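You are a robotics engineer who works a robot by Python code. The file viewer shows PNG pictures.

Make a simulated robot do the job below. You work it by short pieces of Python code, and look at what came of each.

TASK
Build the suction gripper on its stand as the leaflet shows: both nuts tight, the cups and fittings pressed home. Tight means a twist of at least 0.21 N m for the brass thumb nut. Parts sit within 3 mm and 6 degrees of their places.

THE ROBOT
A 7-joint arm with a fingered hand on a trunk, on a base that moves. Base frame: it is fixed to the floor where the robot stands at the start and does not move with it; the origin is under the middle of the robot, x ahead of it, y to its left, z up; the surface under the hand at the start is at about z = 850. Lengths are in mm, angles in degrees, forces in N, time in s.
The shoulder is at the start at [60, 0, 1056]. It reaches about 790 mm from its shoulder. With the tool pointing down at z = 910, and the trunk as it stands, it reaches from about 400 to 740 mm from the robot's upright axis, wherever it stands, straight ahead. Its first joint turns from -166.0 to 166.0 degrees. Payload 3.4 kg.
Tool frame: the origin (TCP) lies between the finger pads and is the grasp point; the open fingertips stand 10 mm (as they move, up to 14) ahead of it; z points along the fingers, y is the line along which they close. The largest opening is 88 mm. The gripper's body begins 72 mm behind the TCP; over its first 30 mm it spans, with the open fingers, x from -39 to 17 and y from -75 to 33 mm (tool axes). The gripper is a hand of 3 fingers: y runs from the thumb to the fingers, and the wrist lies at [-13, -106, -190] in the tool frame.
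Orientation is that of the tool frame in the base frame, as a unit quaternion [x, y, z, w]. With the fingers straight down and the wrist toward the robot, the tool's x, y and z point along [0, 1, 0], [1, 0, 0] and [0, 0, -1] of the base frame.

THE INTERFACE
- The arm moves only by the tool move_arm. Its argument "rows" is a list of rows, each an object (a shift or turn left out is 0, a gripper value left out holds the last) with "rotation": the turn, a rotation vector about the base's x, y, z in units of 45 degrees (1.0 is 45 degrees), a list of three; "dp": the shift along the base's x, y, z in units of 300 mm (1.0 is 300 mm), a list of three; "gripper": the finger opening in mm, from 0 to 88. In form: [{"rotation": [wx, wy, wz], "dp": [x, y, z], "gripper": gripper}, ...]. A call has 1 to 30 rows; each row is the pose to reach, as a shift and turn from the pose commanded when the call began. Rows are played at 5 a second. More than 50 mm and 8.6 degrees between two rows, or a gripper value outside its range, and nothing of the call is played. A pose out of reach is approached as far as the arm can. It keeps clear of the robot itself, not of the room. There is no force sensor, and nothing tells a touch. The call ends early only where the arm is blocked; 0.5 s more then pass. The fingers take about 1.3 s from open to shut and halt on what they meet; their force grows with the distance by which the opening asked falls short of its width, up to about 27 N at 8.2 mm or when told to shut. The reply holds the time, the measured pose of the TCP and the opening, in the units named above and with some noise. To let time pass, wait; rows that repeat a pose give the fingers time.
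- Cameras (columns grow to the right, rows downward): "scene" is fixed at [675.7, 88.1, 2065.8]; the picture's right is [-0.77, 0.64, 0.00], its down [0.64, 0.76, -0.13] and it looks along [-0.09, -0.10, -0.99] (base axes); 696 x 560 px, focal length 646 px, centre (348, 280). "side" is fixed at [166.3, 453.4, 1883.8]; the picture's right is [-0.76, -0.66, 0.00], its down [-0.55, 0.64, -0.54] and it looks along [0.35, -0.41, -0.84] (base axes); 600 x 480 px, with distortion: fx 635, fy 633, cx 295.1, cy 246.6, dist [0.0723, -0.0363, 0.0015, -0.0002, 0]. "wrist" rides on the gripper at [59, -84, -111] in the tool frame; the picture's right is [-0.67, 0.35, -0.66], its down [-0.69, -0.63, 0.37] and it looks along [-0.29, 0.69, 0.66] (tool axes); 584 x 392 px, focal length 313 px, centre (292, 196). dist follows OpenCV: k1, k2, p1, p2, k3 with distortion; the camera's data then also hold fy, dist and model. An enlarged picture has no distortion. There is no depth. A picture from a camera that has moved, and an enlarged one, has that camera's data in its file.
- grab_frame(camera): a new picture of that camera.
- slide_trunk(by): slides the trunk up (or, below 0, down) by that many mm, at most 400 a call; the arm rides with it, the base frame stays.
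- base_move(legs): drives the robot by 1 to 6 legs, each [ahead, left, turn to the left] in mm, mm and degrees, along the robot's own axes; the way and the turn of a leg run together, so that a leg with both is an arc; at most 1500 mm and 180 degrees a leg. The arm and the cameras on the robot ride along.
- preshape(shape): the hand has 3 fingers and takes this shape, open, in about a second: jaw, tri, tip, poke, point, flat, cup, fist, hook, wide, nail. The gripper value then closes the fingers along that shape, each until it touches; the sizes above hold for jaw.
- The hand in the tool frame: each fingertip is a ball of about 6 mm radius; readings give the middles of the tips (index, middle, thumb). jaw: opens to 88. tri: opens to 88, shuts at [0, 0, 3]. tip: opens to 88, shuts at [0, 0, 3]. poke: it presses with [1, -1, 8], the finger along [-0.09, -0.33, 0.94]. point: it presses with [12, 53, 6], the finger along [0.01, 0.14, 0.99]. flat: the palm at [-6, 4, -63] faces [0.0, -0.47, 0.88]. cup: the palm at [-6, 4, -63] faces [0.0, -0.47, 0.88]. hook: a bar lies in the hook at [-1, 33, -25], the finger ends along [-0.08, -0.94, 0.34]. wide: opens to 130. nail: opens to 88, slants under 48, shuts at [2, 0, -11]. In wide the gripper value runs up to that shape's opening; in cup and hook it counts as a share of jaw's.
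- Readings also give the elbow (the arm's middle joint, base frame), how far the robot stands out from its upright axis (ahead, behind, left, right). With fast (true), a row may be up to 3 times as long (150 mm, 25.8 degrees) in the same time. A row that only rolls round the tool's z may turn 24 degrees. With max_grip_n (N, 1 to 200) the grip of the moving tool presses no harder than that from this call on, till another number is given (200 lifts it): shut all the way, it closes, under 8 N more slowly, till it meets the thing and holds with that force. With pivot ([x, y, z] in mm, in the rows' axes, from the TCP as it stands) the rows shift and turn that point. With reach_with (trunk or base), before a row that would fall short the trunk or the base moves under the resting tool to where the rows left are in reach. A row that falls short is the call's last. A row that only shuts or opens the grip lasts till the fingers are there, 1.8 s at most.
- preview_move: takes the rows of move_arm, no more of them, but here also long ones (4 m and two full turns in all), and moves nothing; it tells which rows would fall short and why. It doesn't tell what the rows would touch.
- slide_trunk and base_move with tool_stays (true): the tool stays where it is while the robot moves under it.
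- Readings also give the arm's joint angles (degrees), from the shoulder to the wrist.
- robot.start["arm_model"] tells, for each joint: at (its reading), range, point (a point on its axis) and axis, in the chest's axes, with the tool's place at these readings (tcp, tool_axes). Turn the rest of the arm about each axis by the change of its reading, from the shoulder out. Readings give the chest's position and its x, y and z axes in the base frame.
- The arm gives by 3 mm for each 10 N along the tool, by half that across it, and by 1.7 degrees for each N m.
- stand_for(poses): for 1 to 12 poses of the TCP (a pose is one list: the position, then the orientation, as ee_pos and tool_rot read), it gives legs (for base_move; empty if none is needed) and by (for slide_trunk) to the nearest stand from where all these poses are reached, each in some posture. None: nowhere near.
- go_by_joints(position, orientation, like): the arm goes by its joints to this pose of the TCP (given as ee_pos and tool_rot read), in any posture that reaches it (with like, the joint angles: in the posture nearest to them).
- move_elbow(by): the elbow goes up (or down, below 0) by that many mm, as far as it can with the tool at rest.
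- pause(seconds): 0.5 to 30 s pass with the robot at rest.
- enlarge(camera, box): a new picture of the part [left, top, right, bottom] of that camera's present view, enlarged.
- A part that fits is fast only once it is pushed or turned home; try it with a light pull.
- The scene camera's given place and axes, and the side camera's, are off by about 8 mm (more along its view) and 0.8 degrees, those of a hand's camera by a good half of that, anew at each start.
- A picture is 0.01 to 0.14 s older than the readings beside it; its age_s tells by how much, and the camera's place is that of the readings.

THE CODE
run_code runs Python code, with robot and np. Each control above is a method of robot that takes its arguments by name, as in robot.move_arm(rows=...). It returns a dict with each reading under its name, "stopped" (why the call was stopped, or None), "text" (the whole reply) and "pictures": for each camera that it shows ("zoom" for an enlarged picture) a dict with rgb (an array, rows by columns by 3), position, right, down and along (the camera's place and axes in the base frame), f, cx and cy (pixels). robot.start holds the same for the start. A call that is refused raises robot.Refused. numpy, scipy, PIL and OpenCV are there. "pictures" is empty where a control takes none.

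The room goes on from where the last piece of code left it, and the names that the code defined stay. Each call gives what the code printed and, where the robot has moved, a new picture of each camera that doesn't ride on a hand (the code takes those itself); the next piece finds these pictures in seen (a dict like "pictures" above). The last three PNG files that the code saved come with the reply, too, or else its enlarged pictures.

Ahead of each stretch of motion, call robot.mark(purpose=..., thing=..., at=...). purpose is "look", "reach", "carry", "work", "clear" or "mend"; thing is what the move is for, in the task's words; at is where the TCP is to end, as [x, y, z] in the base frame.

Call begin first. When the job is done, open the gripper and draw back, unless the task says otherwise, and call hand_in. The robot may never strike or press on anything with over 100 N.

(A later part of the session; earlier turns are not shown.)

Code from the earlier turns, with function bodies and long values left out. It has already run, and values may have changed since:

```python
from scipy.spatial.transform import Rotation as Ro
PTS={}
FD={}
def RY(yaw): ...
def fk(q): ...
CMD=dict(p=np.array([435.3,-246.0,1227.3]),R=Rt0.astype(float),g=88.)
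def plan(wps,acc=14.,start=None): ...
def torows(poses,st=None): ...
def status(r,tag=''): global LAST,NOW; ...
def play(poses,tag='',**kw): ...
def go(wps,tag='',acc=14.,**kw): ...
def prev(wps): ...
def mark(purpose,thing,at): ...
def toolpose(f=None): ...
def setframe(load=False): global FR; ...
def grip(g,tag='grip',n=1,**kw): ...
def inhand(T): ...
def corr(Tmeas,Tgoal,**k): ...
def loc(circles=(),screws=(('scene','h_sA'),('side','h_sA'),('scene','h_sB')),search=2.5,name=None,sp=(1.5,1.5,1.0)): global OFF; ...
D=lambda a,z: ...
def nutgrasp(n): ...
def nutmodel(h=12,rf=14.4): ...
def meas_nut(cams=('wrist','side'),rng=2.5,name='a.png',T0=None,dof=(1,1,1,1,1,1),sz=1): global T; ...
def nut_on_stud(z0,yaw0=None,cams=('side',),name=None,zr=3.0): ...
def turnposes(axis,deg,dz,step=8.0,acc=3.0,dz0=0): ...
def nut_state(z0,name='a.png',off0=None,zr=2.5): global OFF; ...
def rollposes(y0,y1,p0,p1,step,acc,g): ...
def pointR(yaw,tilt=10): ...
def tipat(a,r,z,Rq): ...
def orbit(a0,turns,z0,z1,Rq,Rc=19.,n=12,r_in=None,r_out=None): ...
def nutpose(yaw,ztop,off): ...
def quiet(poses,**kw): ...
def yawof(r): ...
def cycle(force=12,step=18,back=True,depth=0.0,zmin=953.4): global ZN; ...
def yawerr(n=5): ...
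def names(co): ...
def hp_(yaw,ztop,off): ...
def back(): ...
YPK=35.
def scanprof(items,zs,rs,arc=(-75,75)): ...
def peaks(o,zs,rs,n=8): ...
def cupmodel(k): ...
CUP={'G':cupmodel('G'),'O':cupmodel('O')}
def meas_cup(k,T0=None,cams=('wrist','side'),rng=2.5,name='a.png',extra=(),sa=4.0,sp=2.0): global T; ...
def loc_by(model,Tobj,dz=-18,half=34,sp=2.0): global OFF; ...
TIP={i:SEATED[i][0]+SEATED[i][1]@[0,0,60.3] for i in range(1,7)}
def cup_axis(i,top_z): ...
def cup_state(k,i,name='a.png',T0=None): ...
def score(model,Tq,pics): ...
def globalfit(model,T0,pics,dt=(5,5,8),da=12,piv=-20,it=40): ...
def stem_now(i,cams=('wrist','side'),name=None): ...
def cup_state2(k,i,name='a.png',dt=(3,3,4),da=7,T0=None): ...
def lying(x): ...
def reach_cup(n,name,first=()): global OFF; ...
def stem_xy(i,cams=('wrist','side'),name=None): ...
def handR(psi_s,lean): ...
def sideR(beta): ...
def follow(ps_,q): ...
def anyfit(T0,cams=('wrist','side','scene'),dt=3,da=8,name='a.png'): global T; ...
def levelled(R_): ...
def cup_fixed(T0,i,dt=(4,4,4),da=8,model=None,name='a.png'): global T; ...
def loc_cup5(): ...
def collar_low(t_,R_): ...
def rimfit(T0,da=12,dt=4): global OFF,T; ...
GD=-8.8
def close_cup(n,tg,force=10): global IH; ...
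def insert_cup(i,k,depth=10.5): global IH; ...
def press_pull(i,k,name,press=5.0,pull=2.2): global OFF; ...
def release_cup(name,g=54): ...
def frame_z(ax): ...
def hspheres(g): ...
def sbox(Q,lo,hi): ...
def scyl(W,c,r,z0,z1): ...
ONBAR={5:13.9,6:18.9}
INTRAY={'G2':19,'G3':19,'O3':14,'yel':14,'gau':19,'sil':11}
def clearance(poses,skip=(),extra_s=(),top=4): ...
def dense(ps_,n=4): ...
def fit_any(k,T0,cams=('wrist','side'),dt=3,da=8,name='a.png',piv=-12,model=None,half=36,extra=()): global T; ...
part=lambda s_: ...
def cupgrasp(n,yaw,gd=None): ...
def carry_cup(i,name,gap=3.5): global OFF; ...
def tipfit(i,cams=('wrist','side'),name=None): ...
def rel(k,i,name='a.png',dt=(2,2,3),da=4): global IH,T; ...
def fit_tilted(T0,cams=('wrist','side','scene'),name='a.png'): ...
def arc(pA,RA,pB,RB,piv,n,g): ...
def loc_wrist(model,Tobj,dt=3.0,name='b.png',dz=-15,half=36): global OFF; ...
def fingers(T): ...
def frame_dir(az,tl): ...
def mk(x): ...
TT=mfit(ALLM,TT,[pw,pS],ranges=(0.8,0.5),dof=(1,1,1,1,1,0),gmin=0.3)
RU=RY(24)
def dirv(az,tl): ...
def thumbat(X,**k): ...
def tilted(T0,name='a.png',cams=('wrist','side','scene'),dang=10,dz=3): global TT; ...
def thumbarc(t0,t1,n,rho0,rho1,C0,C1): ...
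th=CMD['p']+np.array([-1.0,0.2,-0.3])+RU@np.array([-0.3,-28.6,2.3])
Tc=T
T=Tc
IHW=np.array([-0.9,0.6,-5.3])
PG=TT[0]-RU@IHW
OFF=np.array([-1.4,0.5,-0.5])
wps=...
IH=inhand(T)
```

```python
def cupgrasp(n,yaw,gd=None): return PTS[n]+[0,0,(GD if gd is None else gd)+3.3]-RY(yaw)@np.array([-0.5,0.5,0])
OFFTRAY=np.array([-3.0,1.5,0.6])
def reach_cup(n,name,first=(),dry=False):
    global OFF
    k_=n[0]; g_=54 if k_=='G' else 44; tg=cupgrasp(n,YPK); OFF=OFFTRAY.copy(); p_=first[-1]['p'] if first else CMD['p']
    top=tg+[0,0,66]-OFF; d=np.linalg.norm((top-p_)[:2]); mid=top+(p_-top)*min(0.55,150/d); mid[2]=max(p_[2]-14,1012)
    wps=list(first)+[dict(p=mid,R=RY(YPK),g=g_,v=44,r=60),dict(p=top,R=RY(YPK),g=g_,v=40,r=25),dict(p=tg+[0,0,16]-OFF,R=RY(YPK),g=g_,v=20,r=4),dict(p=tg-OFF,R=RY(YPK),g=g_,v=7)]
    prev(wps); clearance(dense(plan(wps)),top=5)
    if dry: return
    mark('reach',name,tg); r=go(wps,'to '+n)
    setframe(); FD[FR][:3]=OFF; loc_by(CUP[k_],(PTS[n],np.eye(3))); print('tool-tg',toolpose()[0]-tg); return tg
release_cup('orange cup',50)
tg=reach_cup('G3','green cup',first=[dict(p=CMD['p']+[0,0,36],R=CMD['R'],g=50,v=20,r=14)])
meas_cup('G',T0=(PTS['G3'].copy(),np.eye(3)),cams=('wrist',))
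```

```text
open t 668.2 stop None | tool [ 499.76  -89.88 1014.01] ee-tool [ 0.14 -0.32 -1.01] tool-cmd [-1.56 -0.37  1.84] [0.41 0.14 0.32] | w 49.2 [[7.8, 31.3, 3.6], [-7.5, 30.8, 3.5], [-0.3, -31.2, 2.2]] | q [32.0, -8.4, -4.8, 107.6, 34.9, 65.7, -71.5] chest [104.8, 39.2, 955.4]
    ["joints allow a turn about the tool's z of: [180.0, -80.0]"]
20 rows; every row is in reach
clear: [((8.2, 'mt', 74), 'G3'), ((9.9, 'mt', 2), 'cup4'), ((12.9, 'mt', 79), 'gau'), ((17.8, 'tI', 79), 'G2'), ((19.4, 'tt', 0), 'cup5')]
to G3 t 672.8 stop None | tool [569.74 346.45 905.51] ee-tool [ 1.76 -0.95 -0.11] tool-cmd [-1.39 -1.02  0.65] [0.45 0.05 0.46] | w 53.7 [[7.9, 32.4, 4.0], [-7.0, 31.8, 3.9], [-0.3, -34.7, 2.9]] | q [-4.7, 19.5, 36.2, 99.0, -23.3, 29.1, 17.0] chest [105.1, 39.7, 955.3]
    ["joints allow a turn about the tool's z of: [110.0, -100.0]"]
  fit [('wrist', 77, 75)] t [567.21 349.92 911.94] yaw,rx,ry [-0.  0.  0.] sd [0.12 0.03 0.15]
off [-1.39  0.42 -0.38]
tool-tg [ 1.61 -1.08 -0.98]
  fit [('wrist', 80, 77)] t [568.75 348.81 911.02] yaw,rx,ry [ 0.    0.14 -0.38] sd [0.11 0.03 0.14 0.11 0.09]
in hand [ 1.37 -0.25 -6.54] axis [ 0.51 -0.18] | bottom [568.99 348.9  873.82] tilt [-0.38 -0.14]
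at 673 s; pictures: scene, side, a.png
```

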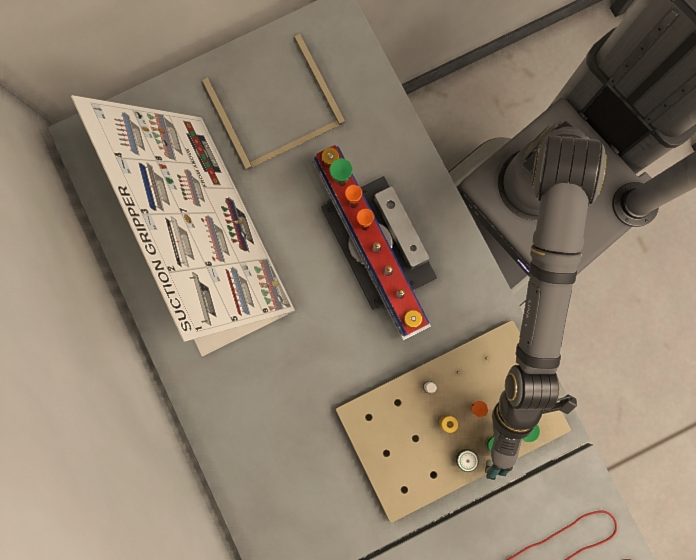

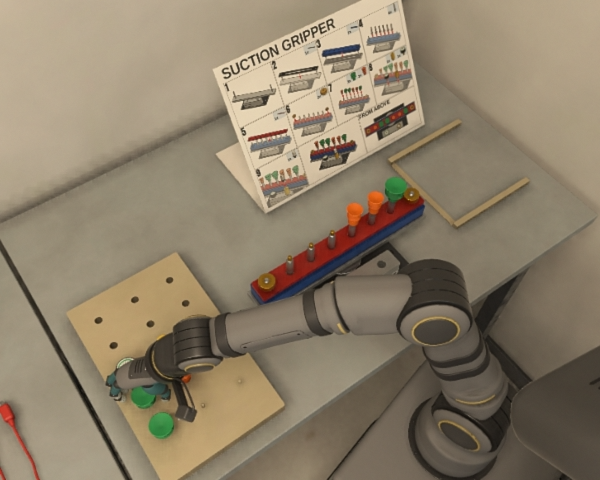

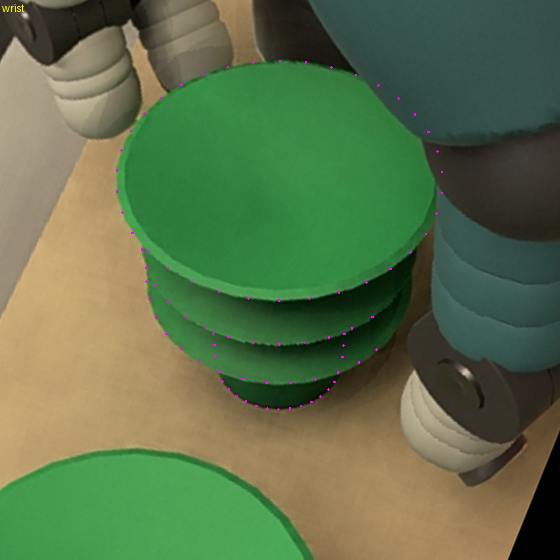

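```python
def close_cup(n,tg,force=3,cams=('wrist','side')):
    global IH
    e=tg-toolpose()[0]; ps_=[]
    if np.linalg.norm(e)>0.9: ps_=[dict(p=CMD['p']+e,R=CMD['R'],g=CMD['g'])]
    pp=ps_[-1]['p'] if ps_ else CMD['p'].copy()
    r=play(ps_+[dict(p=pp,R=CMD['R'].copy(),g=0.)],'close',max_grip_n=force)
    loc([],screws=(('scene','h_sA'),('side','h_sA')),search=2,sp=(1,1,1))
    meas_cup(n[0],T0=(PTS[n].copy(),np.eye(3)),cams=cams); IH=inhand(T); print(T[0]-PTS[n]); fingers(T)
close_cup('G3',tg,3,cams=('wrist','side'))
```

```text
close t 675.1 stop None | tool [569.81 347.76 906.66] ee-tool [ 0.39 -0.06 -0.56] tool-cmd [ 0.3  -0.78  0.82] [ 0.53 -0.09  0.33] | w 26.4 [[6.9, 18.1, 3.7], [-7.7, 18.3, 4.9], [-0.6, -21.5, 1.1]] | q [-4.9, 19.2, 36.2, 99.1, -23.3, 29.1, 17.3] chest [105.8, 40.2, 955.0]
    ["joints allow a turn about the tool's z of: [110.0, -100.0]"]
loc off [-1.15  1.04 -0.35] n 1 res [0.06] sd [0.49 0.31 0.91]
  fit [('wrist', 78, 71), ('side', 70, 62)] t [567.83 348.17 910.75] yaw,rx,ry [ 0.    0.16 -0.32] sd [0.06 0.03 0.09 0.1  0.08]
in hand [-0.8  -1.22 -5.28] axis [0.44 0.02] | bottom [568.04 348.28 873.55] tilt [-0.32 -0.16]
[-1.   -0.67 -0.2 ]
fingers r,z: [[20.8, -8.9], [20.7, -10.2], [20.3, -6.4]]
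at 675 s; pictures: scene, side, a.png
```

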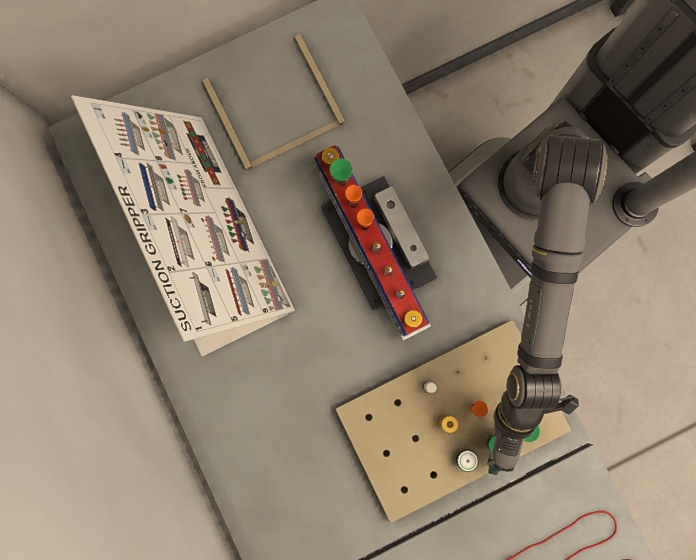

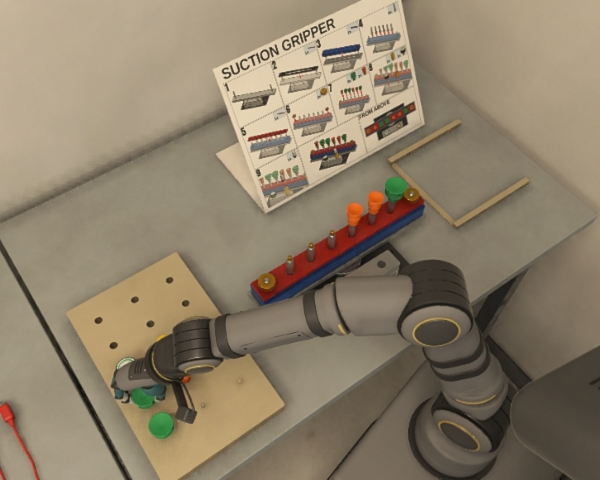

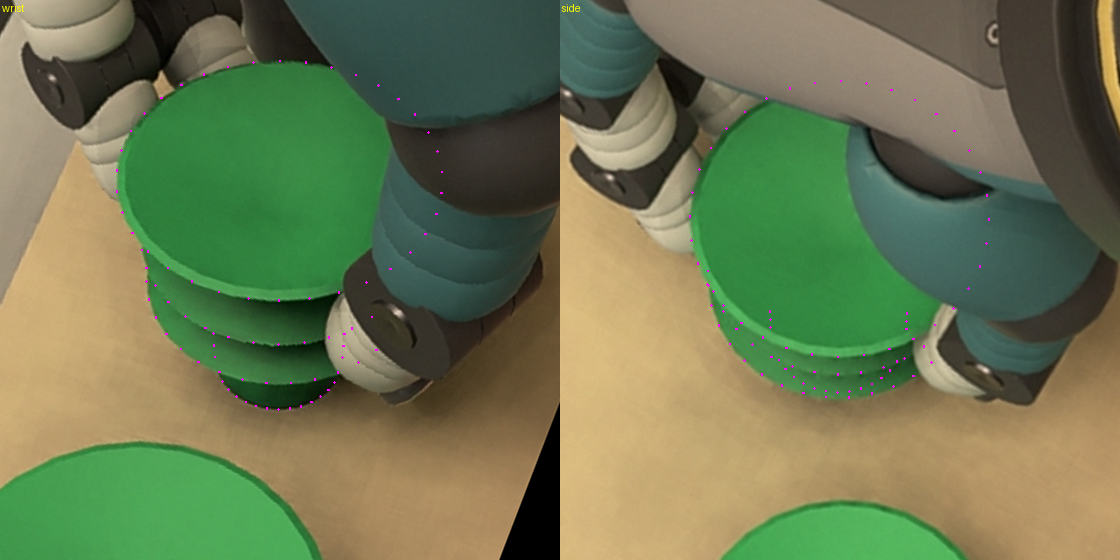

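```python
def expect(ax_=(0.3,1.8)):
    global IH
    g0=IH[0]+IH[1]@[0,0,-8.]; a=np.r_[np.radians(ax_),-1.]; a/=np.linalg.norm(a); D=Ro.from_rotvec(np.cross(IH[1][:,2],a)).as_matrix(); IH=(g0+8*a,D@IH[1])
i=3;k='G'; INTRAY.pop('G3'); expect(); OFFBAR=np.array([-1.1,0.3,0.1])
r=carry_cup(i,'green cup')
b=rel(k,i,dt=(3,3,4),da=7); fingers(T)
```

```text
17 rows; every row is in reach
clear: [((19.2, 'held', 37), 'stem1'), ((19.4, 'held', 42), 'stem2'), ((19.6, 'held', 57), 'cup4'), ((30.0, 'held', 0), 'G2')]
carry t 679.4 stop None | tool [ 509.79  -45.94 1026.89] ee-tool [ 1.61  0.54 -0.89] tool-cmd [-3.38 -1.57  2.33] [ 0.28 -0.12  0.46] | w 25.0 [[7.1, 16.6, 4.2], [-8.5, 17.5, 4.3], [0.0, -20.7, 2.5]] | q [22.0, -14.3, -6.2, 111.5, 31.9, 59.5, -59.4] chest [104.7, 40.6, 956.0]
    ["joints allow a turn about the tool's z of: [170.0, -90.0]"]
loc off [-3.    0.22  0.56] n 3 res [0.04, 0.08, 0.05] sd [0.18 0.22 0.52]
  fit [('wrist', 75, 68), ('side', 82, 71)] t [ 509.53  -46.17 1028.78] yaw,rx,ry [-14.9    2.02   0.97] sd [0.05 0.03 0.06 0.09 0.08]
in hand [-1.64 -1.17 -3.72] axis [-1.69  1.63] | bottom [509.26 -44.74 991.6 ] tilt [ 0.42 -2.2 ]
   => bottom - tip [-2.03  0.51  2.41]
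 stem 3 foot [1.2  0.34] tip [ 1.25  0.28 60.35]
REL bottom - tip [-2.03  1.15  2.54] tilt [ 0.42 -2.2 ]
fingers r,z: [[19.9, -7.7], [20.2, -7.3], [19.4, -6.8]]
at 679 s; pictures: scene, side, a.png
```

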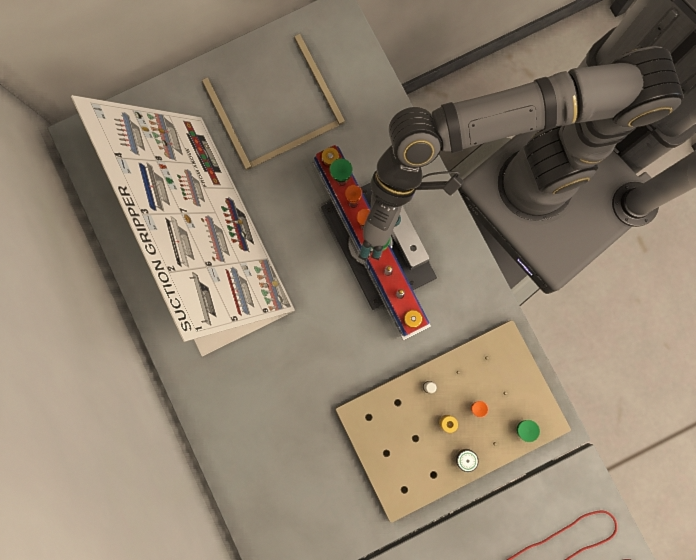

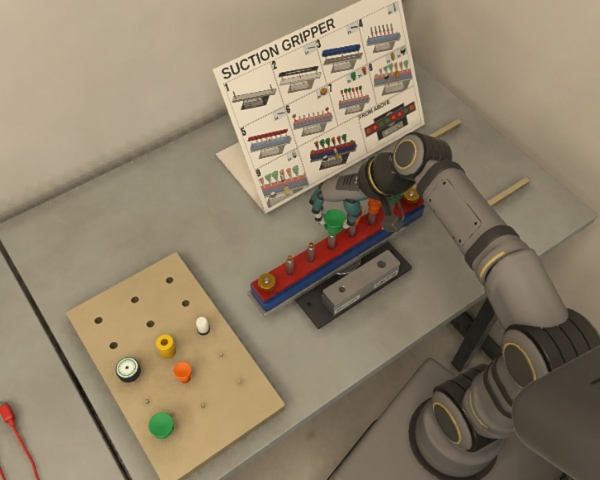

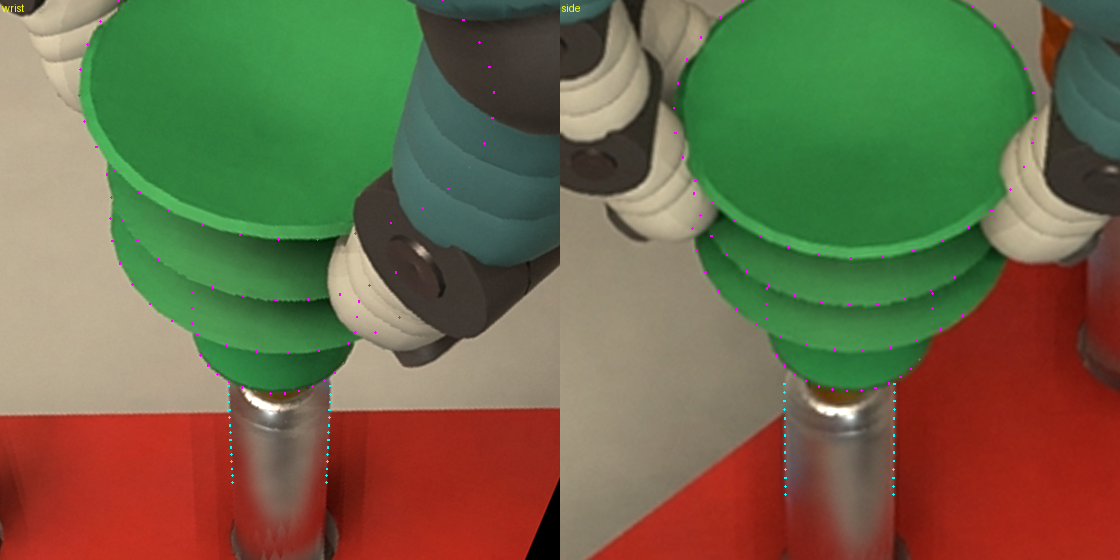

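```python
r=go([corr(T,cup_axis(i,TIP[i][2]+37.2+1.5),g=0,v=5)],'align')
b=rel(k,i); fingers(T)
```

```text
align t 680.4 stop None | tool [ 513.53  -46.58 1024.11] ee-tool [ 0.77  2.18 -0.01] tool-cmd [-1.43 -2.32  0.61] [ 0.38 -0.02  0.3 ] | w 25.0 [[7.1, 16.6, 4.2], [-8.5, 17.5, 4.3], [0.0, -20.7, 2.5]] | q [21.8, -14.5, -5.2, 111.7, 30.2, 57.7, -58.7] chest [104.7, 40.7, 956.0]
    ["joints allow a turn about the tool's z of: [170.0, -100.0]"]
loc off [-1.55  0.18  0.24] n 3 res [0.05, 0.01, 0.06] sd [0.18 0.22 0.52]
  fit [('wrist', 73, 63), ('side', 82, 74)] t [ 513.03  -45.99 1027.1 ] yaw,rx,ry [-15.05   0.18   0.01] sd [0.05 0.03 0.07 0.08 0.08]
in hand [-1.76 -0.92 -3.33] axis [-1.71  1.49] | bottom [513.06 -45.88 989.9 ] tilt [-0.04 -0.18]
   => bottom - tip [1.77 0.02 0.84]
 stem 3 foot [ 1.41 -0.01] tip [ 1.46 -0.02 60.35]
REL bottom - tip [1.56 0.31 0.84] tilt [-0.04 -0.18]
fingers r,z: [[19.7, -7.3], [19.9, -6.9], [19.7, -6.4]]
at 680 s; pictures: scene, side, a.png
```

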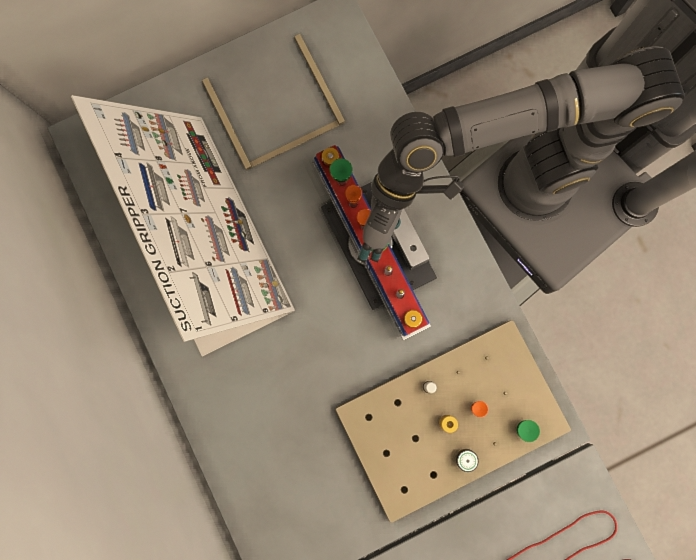

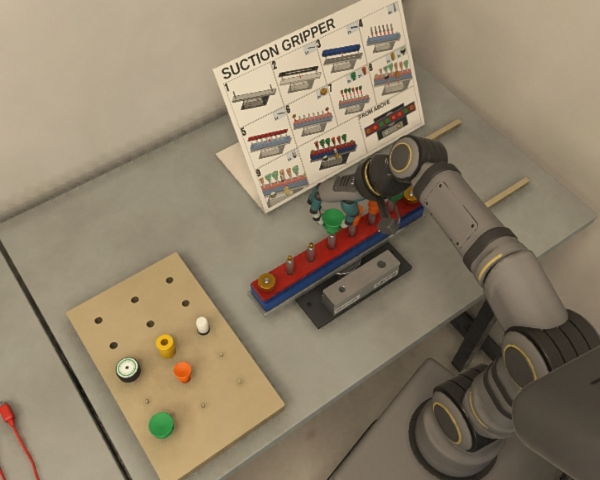

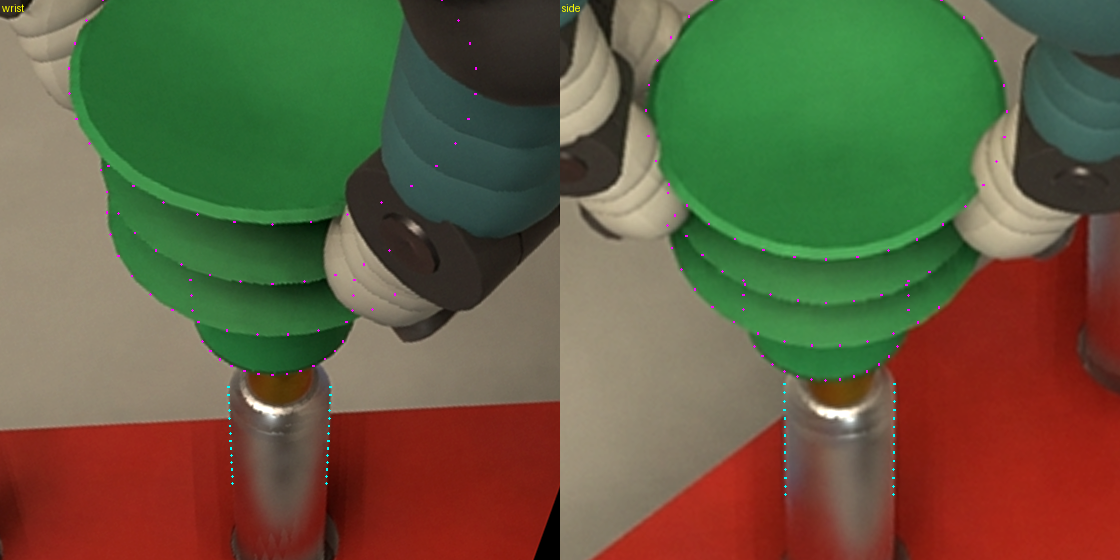

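```python
r=go([dict(p=CMD['p']+[-1.1,-0.25,0.2],R=CMD['R'],v=2)],'align')
b=rel(k,i); fingers(T)
```

```text
align t 680.7 stop None | tool [ 513.51  -46.45 1024.02] ee-tool [ 0.69  2.05 -0.02] tool-cmd [-0.35 -1.95  0.32] [0.34 0.05 0.3 ] | w 25.0 [[7.1, 16.6, 4.2], [-8.5, 17.5, 4.3], [0.0, -20.7, 2.5]] | q [21.8, -14.5, -5.1, 111.7, 30.1, 57.7, -58.6] chest [104.7, 40.6, 956.0]
    ["joints allow a turn about the tool's z of: [170.0, -100.0]"]
loc off [-0.13  0.58 -0.08] n 3 res [0.05, 0.01, 0.03] sd [0.18 0.22 0.52]
  fit [('wrist', 74, 68), ('side', 81, 73)] t [ 513.1   -45.82 1027.34] yaw,rx,ry [-15.05   0.08   0.04] sd [0.05 0.03 0.07 0.08 0.08]
in hand [-1.66 -1.14 -3.7 ] axis [-1.66  1.5 ] | bottom [513.09 -45.76 990.14] tilt [ 0.02 -0.09]
   => bottom - tip [1.6  0.43 1.08]
 stem 3 foot [1.18 0.38] tip [ 1.23  0.3  60.35]
REL bottom - tip [1.83 0.11 1.08] tilt [ 0.02 -0.09]
fingers r,z: [[19.9, -7.7], [20.1, -7.3], [19.4, -6.8]]
at 681 s; pictures: scene, side, a.png
```

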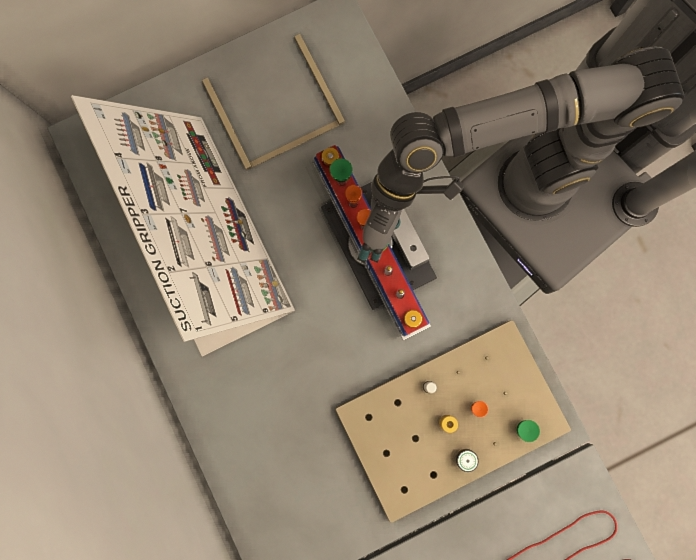

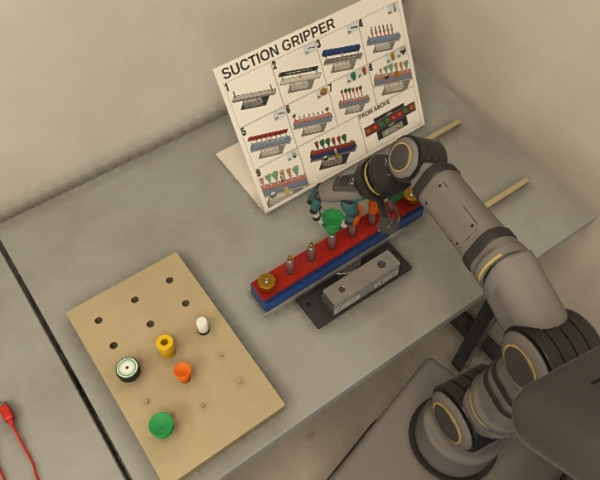

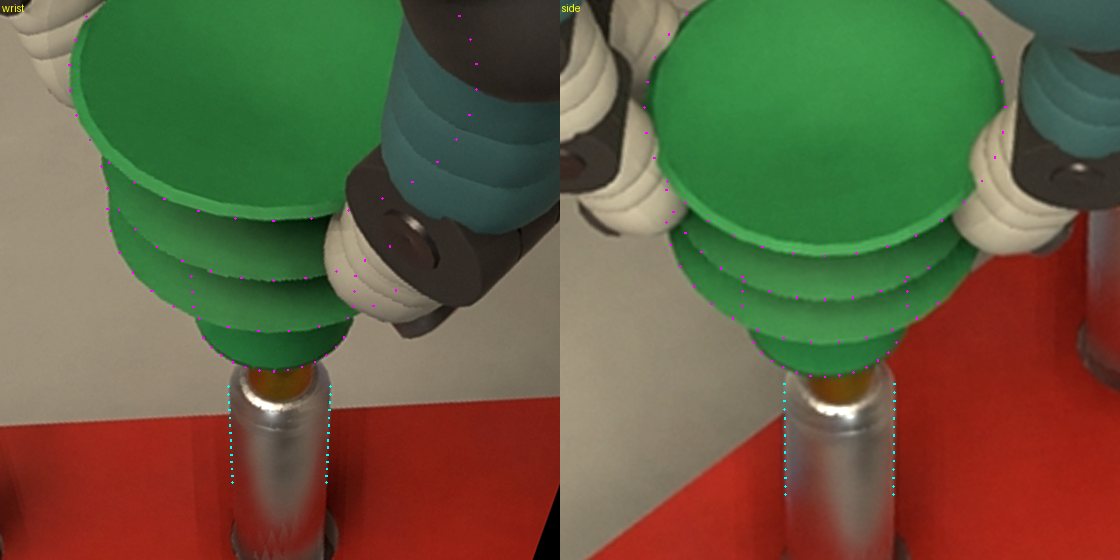

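```python
def push_on(b,lat,over=2.6,n=4):
    p1=CMD['p']+[lat[0],lat[1],0]; tot=b[2]+10.6+over; R_=CMD['R'].copy()
    return play([dict(p=p1,R=R_,g=CMD['g'])]+[dict(p=p1+[0,0,-tot*s_],R=R_,g=CMD['g']) for s_ in np.arange(1,n+1)/n],'on stem')
z_free=0.3
r=push_on(b,(-0.8,-0.1))
IH=(IH[0]+[0,0,-1.5],IH[1])
b=rel(k,i,dt=(3,3,5),da=9); fingers(T); print('give',OFF[2]-z_free)
```

```text
on stem t 682.3 stop None | tool [ 511.06  -44.59 1010.14] ee-tool [ 0.44 -1.71 -0.64] tool-cmd [-1.99  0.01  0.72] [0.36 0.14 0.37] | w 20.6 [[7.6, 13.4, 3.0], [-7.6, 17.2, 3.7], [0.3, -18.9, 2.6]] | q [21.5, -14.9, -5.5, 114.6, 31.0, 55.5, -60.3] chest [104.7, 40.6, 956.0]
    ["joints allow a turn about the tool's z of: [180.0, -100.0]"]
loc off [-1.94  1.05  0.11] n 3 res [0.05, 0.02, 0.03] sd [0.18 0.22 0.53]
  fit [('wrist', 79, 72), ('side', 79, 77)] t [ 511.18  -43.98 1016.52] yaw,rx,ry [-14.96  -4.64   1.4 ] sd [0.05 0.03 0.07 0.08 0.07]
in hand [-0.6   0.09 -6.98] axis [1.45 5.25] | bottom [509.52 -46.65 979.45] tilt [2.55 4.11]
   => bottom - tip [-1.74 -0.78 -9.61]
 stem 3 foot [-0.22 -0.42] tip [-0.2  -0.42 60.35]
REL bottom - tip [-0.31 -0.05 -9.61] tilt [2.55 4.11]
fingers r,z: [[16.5, -8.5], [19.2, -9.2], [18.1, -11.3]]
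give -0.19376232688505296
at 686 s; pictures: scene, side, a.png
```

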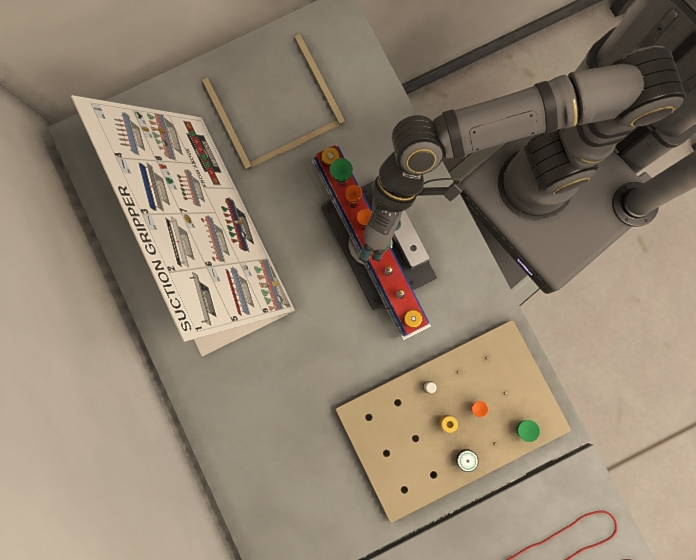

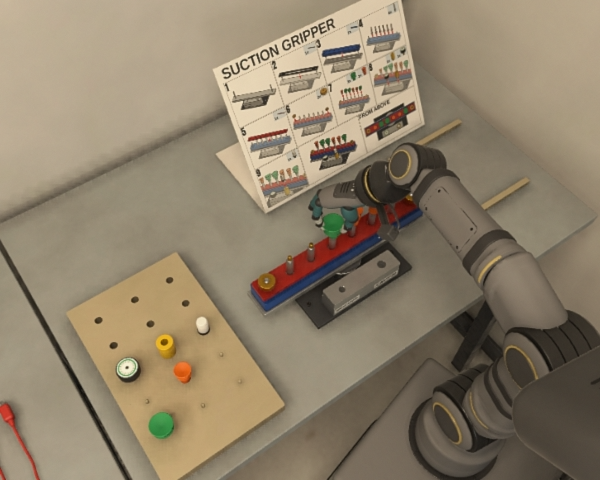

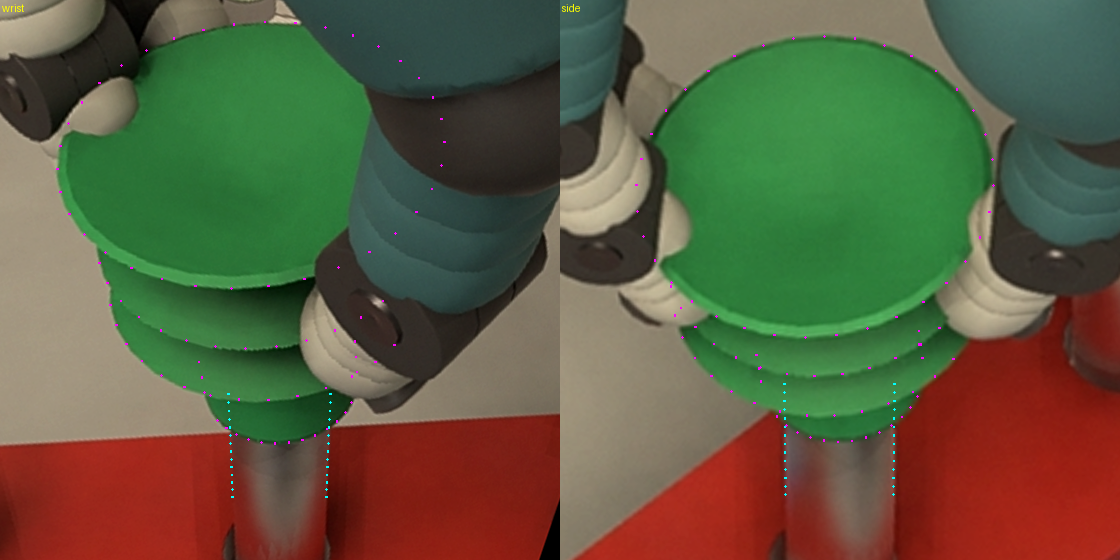

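```python
mark('work','green cup (press home)',CMD['p']+[0,0,-5])
p1=CMD['p']+[-0.7,-1.8,-2.5]; R_=CMD['R'].copy()
r=robot.move_arm(rows=[dict(x,gripper=0.0) for x in torows([dict(p=p1,R=R_,g=0.),dict(p=p1+[0,0,-2.8],R=R_,g=0.)])],max_grip_n=7); CMD['p']=p1+[0,0,-2.8]; status(r,'press')
OFF=OFF+[0,0,2]
loc([],search=3,sp=(2,2,3)); Tg=(np.r_[TIP[i][:2],1015.8],np.eye(3))
b=cup_state2(k,i,T0=Tg,dt=(3,3,3),da=7); fingers(T); print('give',OFF[2]-z_free)
```

```text
press t 686.9 stop None | tool [ 510.07  -45.21 1009.45] ee-tool [ 1.13 -1.19 -0.05] tool-cmd [-2.29  1.19  5.32] [ 0.44 -0.17  0.44] | w 18.4 [[7.4, 12.0, 3.1], [-7.7, 15.0, 2.8], [-0.2, -18.0, 2.1]] | q [21.5, -14.9, -5.8, 114.9, 31.3, 55.2, -60.9] chest [104.2, 40.8, 956.2]
    ["joints allow a turn about the tool's z of: [180.0, -100.0]"]
loc off [-1.68  1.76  4.6 ] n 3 res [0.06, 0.09, 0.07] sd [0.18 0.22 0.53]
loc off [-1.66  1.84  4.72] n 3 res [0.05, 0.02, 0.06] sd [0.18 0.22 0.53]
  fit [('wrist', 76, 66), ('side', 77, 73)] t [ 511.08  -45.34 1015.74] yaw,rx,ry [ 0.02 -1.72  1.7 ] sd [0.05 0.04 0.07 0.08 0.08]
in hand [-1.05  0.3  -6.86] axis [-0.53  3.94] | bottom [509.98 -46.45 978.57] tilt [1.7  1.72]
   => bottom - tip [  0.14   0.14 -10.49]
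fingers r,z: [[14.9, -9.2], [16.7, -8.6], [17.7, -10.2]]
give 4.419413527202164
at 687 s; pictures: scene, side, a.png
```

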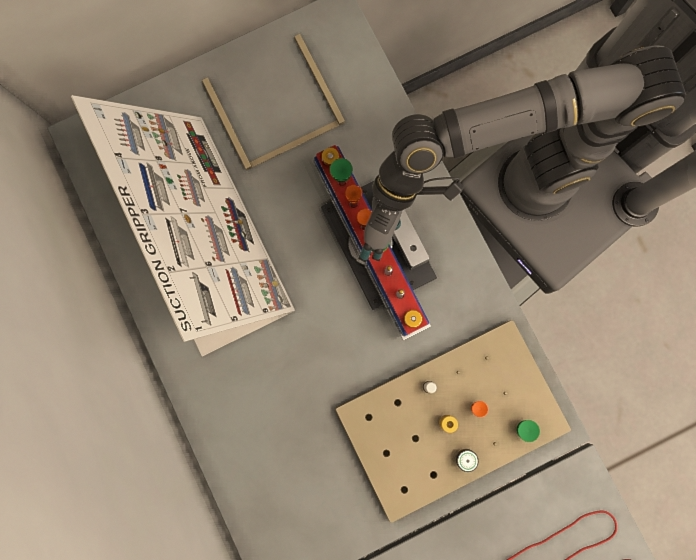

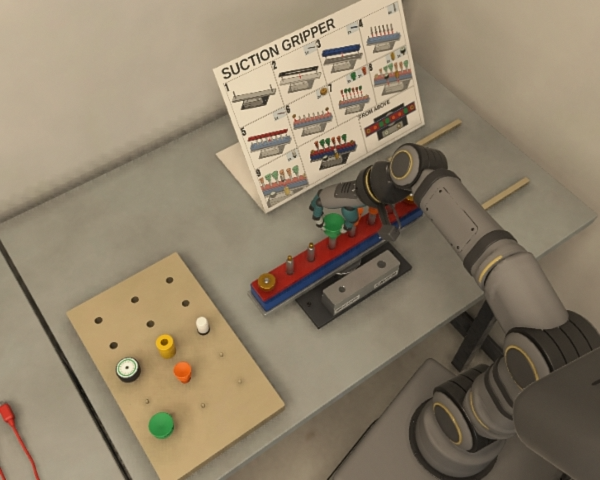

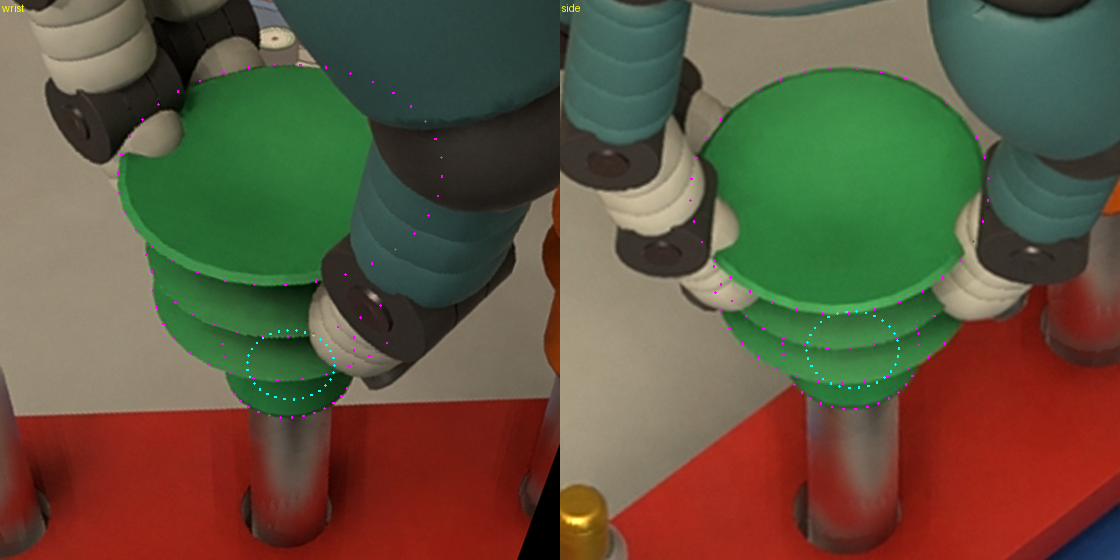

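```python
def pull_check(i,k,name,z_free,pull=2.4):
    global OFF,IH
    IH=inhand(T); up=max(OFF[2]-z_free,0)+pull; o0=OFF.copy()
    mark('work',name+' (check with a light pull)',CMD['p']+[0,0,up])
    r=go([dict(p=CMD['p']+[0,0,up],R=CMD['R'],g=0,v=3.0)],'pull'); OFF=np.r_[o0[:2],z_free-pull+0.7]
    b2=cup_state2(k,i,dt=(2,2,5),da=4,T0=T,name='b.png'); fingers(T); print('PULL %.0f N depth %.2f'%((z_free-OFF[2])/0.3,-b2[2])); return b2[2]<-9.9
print(pull_check(i,k,'green cup',z_free))
```

```text
pull t 687.8 stop None | tool [ 509.83  -45.64 1011.17] ee-tool [ 1.17 -1.36  0.43] tool-cmd [-2.53  0.77  0.23] [0.34 0.24 0.48] | w 18.5 [[7.2, 13.6, 2.8], [-8.3, 16.0, 3.5], [0.1, -16.6, 2.2]] | q [21.6, -14.8, -5.7, 114.3, 30.8, 56.0, -60.3] chest [104.6, 40.5, 955.8]
    ["joints allow a turn about the tool's z of: [170.0, -100.0]"]
loc off [-2.46  1.13 -0.2 ] n 3 res [0.02, 0.04, 0.03] sd [0.18 0.22 0.53]
  fit [('wrist', 70, 61), ('side', 74, 64)] t [ 510.24  -46.29 1015.65] yaw,rx,ry [-0.01 -0.34 -0.01] sd [0.05 0.04 0.08 0.08 0.09]
in hand [-1.2   0.07 -4.88] axis [-1.19  1.43] | bottom [510.25 -46.51 978.45] tilt [-0.01  0.34]
   => bottom - tip [  0.41   0.09 -10.61]
fingers r,z: [[16.0, -7.5], [17.7, -7.8], [16.5, -7.5]]
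PULL 2 N depth 10.61
True
at 688 s; pictures: scene, side, b.png
```

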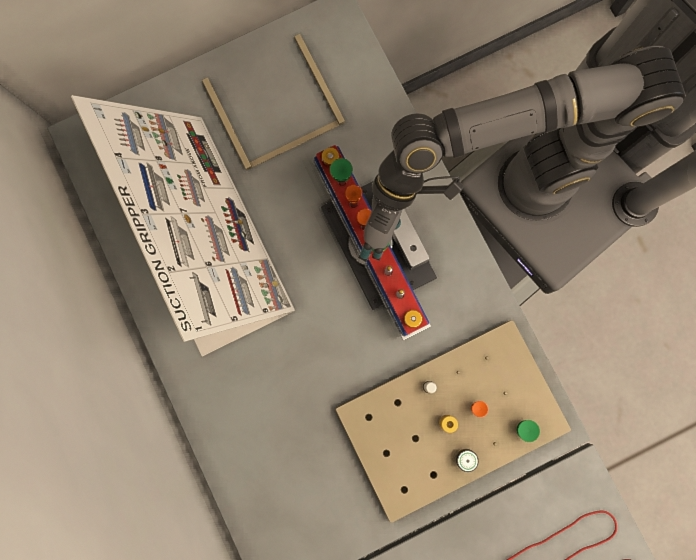

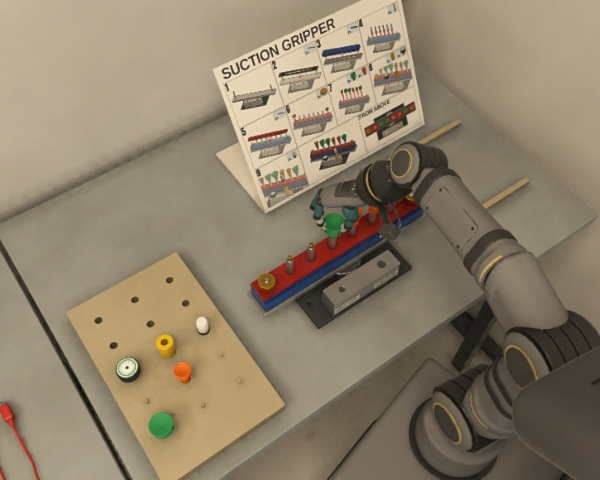

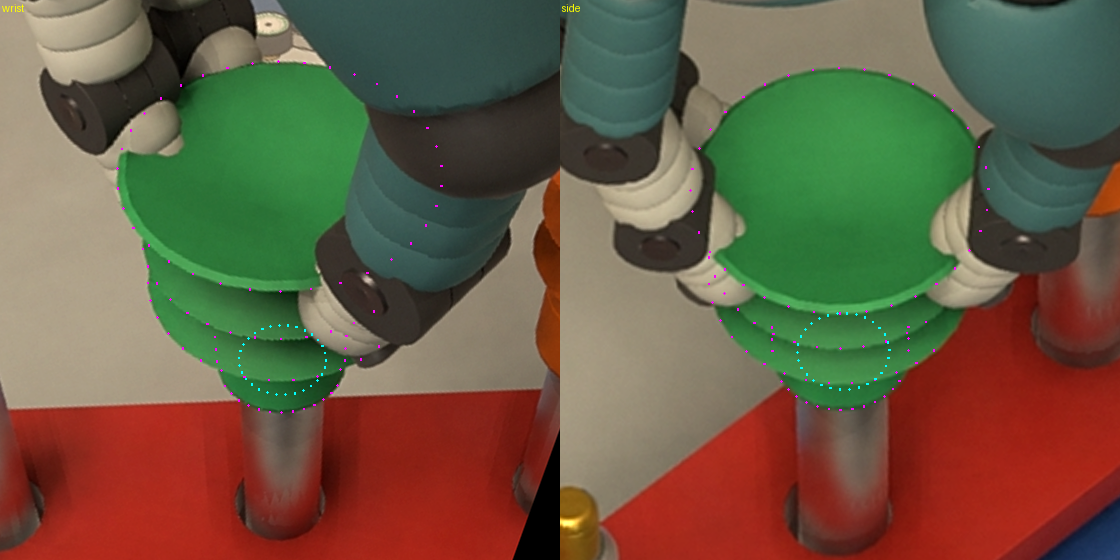

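```python
print(pull_check(i,k,'green cup',z_free,pull=1.8))
```

```text
pull t 688.3 stop None | tool [ 509.84  -45.69 1011.37] ee-tool [ 1.26 -1.41  0.43] tool-cmd [-2.52  0.72 -1.38] [0.36 0.18 0.48] | w 18.4 [[7.2, 13.6, 2.8], [-8.3, 16.0, 3.5], [0.1, -16.6, 2.2]] | q [21.6, -14.9, -5.8, 114.3, 30.8, 56.0, -60.4] chest [104.7, 40.5, 955.9]
    ["joints allow a turn about the tool's z of: [170.0, -100.0]"]
loc off [-2.32  1.16 -1.89] n 3 res [0.03, 0.02, 0.0] sd [0.18 0.22 0.53]
  fit [('wrist', 74, 65), ('side', 74, 66)] t [ 510.35  -46.26 1015.71] yaw,rx,ry [-0.01 -0.31  0.05] sd [0.05 0.04 0.07 0.08 0.09]
in hand [-1.19  0.06 -4.83] axis [-1.23  1.55] | bottom [510.32 -46.46 978.51] tilt [0.05 0.31]
   => bottom - tip [  0.48   0.14 -10.55]
fingers r,z: [[16.0, -7.4], [17.7, -7.7], [16.5, -7.5]]
PULL 7 N depth 10.55
True
at 688 s; pictures: scene, side, b.png
```

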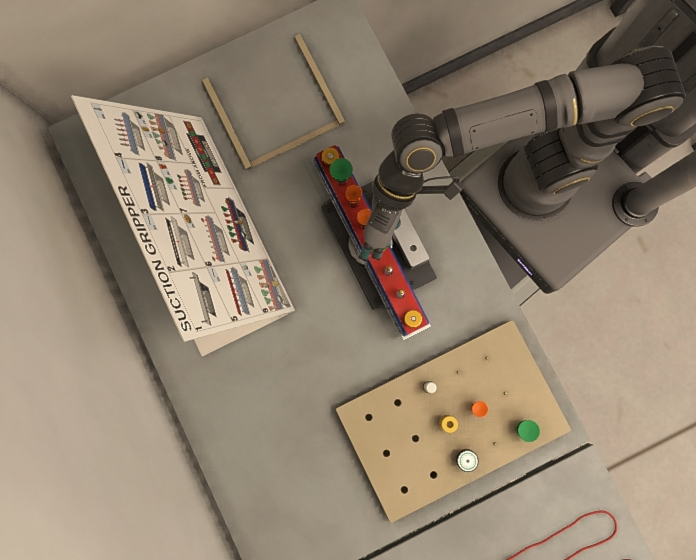

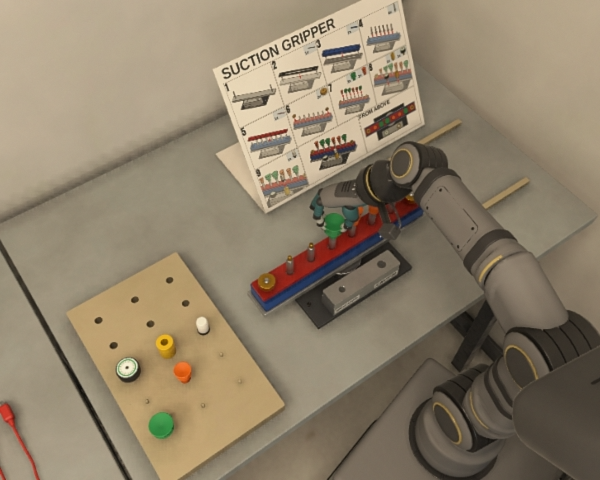

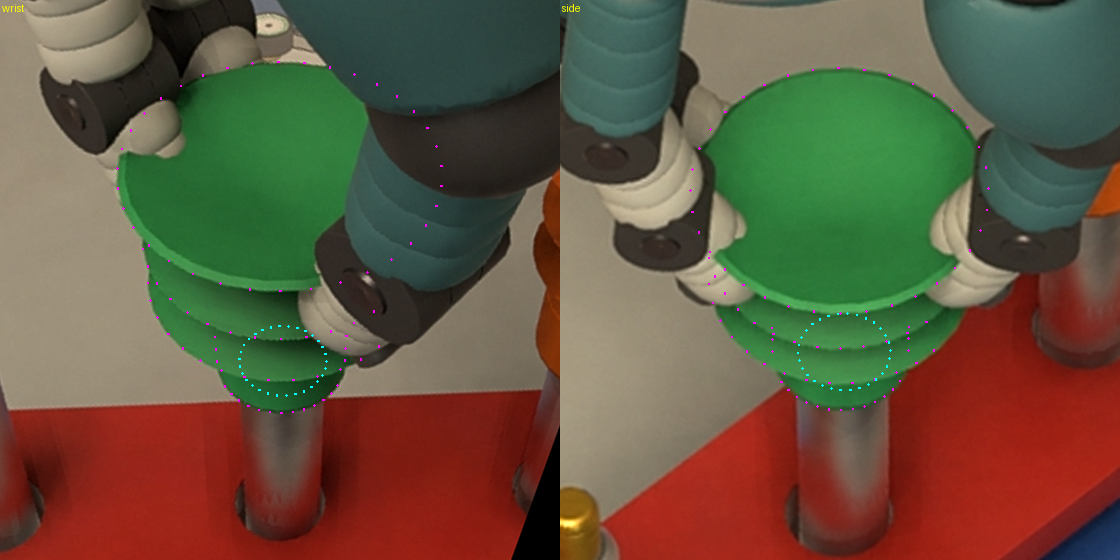

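```python
ONBAR[3]=18.9; OFFTRAY=np.array([-2.2,0.9,0.1])
release_cup('green cup',54)
tg=reach_cup('G2','green cup',first=[dict(p=CMD['p']+[0,0,36],R=CMD['R'],g=54,v=20,r=14)])
meas_cup('G',T0=(PTS['G2'].copy(),np.eye(3)),cams=('wrist',))
```

```text
open t 689.6 stop None | tool [ 510.81  -44.73 1013.05] ee-tool [ 1.29 -1.17  1.05] tool-cmd [-1.54  1.67  0.31] [0.39 0.18 0.43] | w 53.1 [[7.8, 32.3, 4.7], [-7.3, 34.1, 2.7], [-0.6, -33.4, 1.8]] | q [21.6, -14.8, -5.7, 113.9, 30.7, 56.2, -60.1] chest [104.7, 40.7, 956.0]
    ["joints allow a turn about the tool's z of: [170.0, -100.0]"]
19 rows; every row is in reach
clear: [((7.4, 'tt', 2), 'cup3'), ((8.2, 'mt', 70), 'G2'), ((19.3, 'tt', 2), 'cup4'), ((22.5, 'it', 75), 'tray'), ((28.2, 'it', 0), 'stem2')]
to G2 t 694.6 stop None | tool [512.58 361.43 905.35] ee-tool [-0.18 -0.23  0.35] tool-cmd [-1.37 -0.37 -0.02] [0.37 0.09 0.09] | w 53.9 [[7.8, 32.3, 4.7], [-7.3, 34.1, 2.7], [-0.6, -33.4, 1.8]] | q [-1.9, 12.3, 44.8, 108.4, -28.7, 28.2, 29.4] chest [104.9, 41.1, 956.0]
    ["joints allow a turn about the tool's z of: [120.0, -130.0]"]
  fit [('wrist', 79, 75)] t [512.75 361.86 911.57] yaw,rx,ry [-0.  0.  0.] sd [0.12 0.03 0.15]
off [-2.5   1.62 -0.5 ]
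tool-tg [-0.3   0.72 -0.6 ]
  fit [('wrist', 79, 73)] t [512.54 362.59 910.78] yaw,rx,ry [ 0.    0.08 -0.39] sd [0.11 0.04 0.14 0.11 0.09]
in hand [-1.27  0.43 -5.92] axis [ 0.51 -0.22] | bottom [512.8  362.63 873.59] tilt [-0.39 -0.08]
at 695 s; pictures: scene, side, a.png
```

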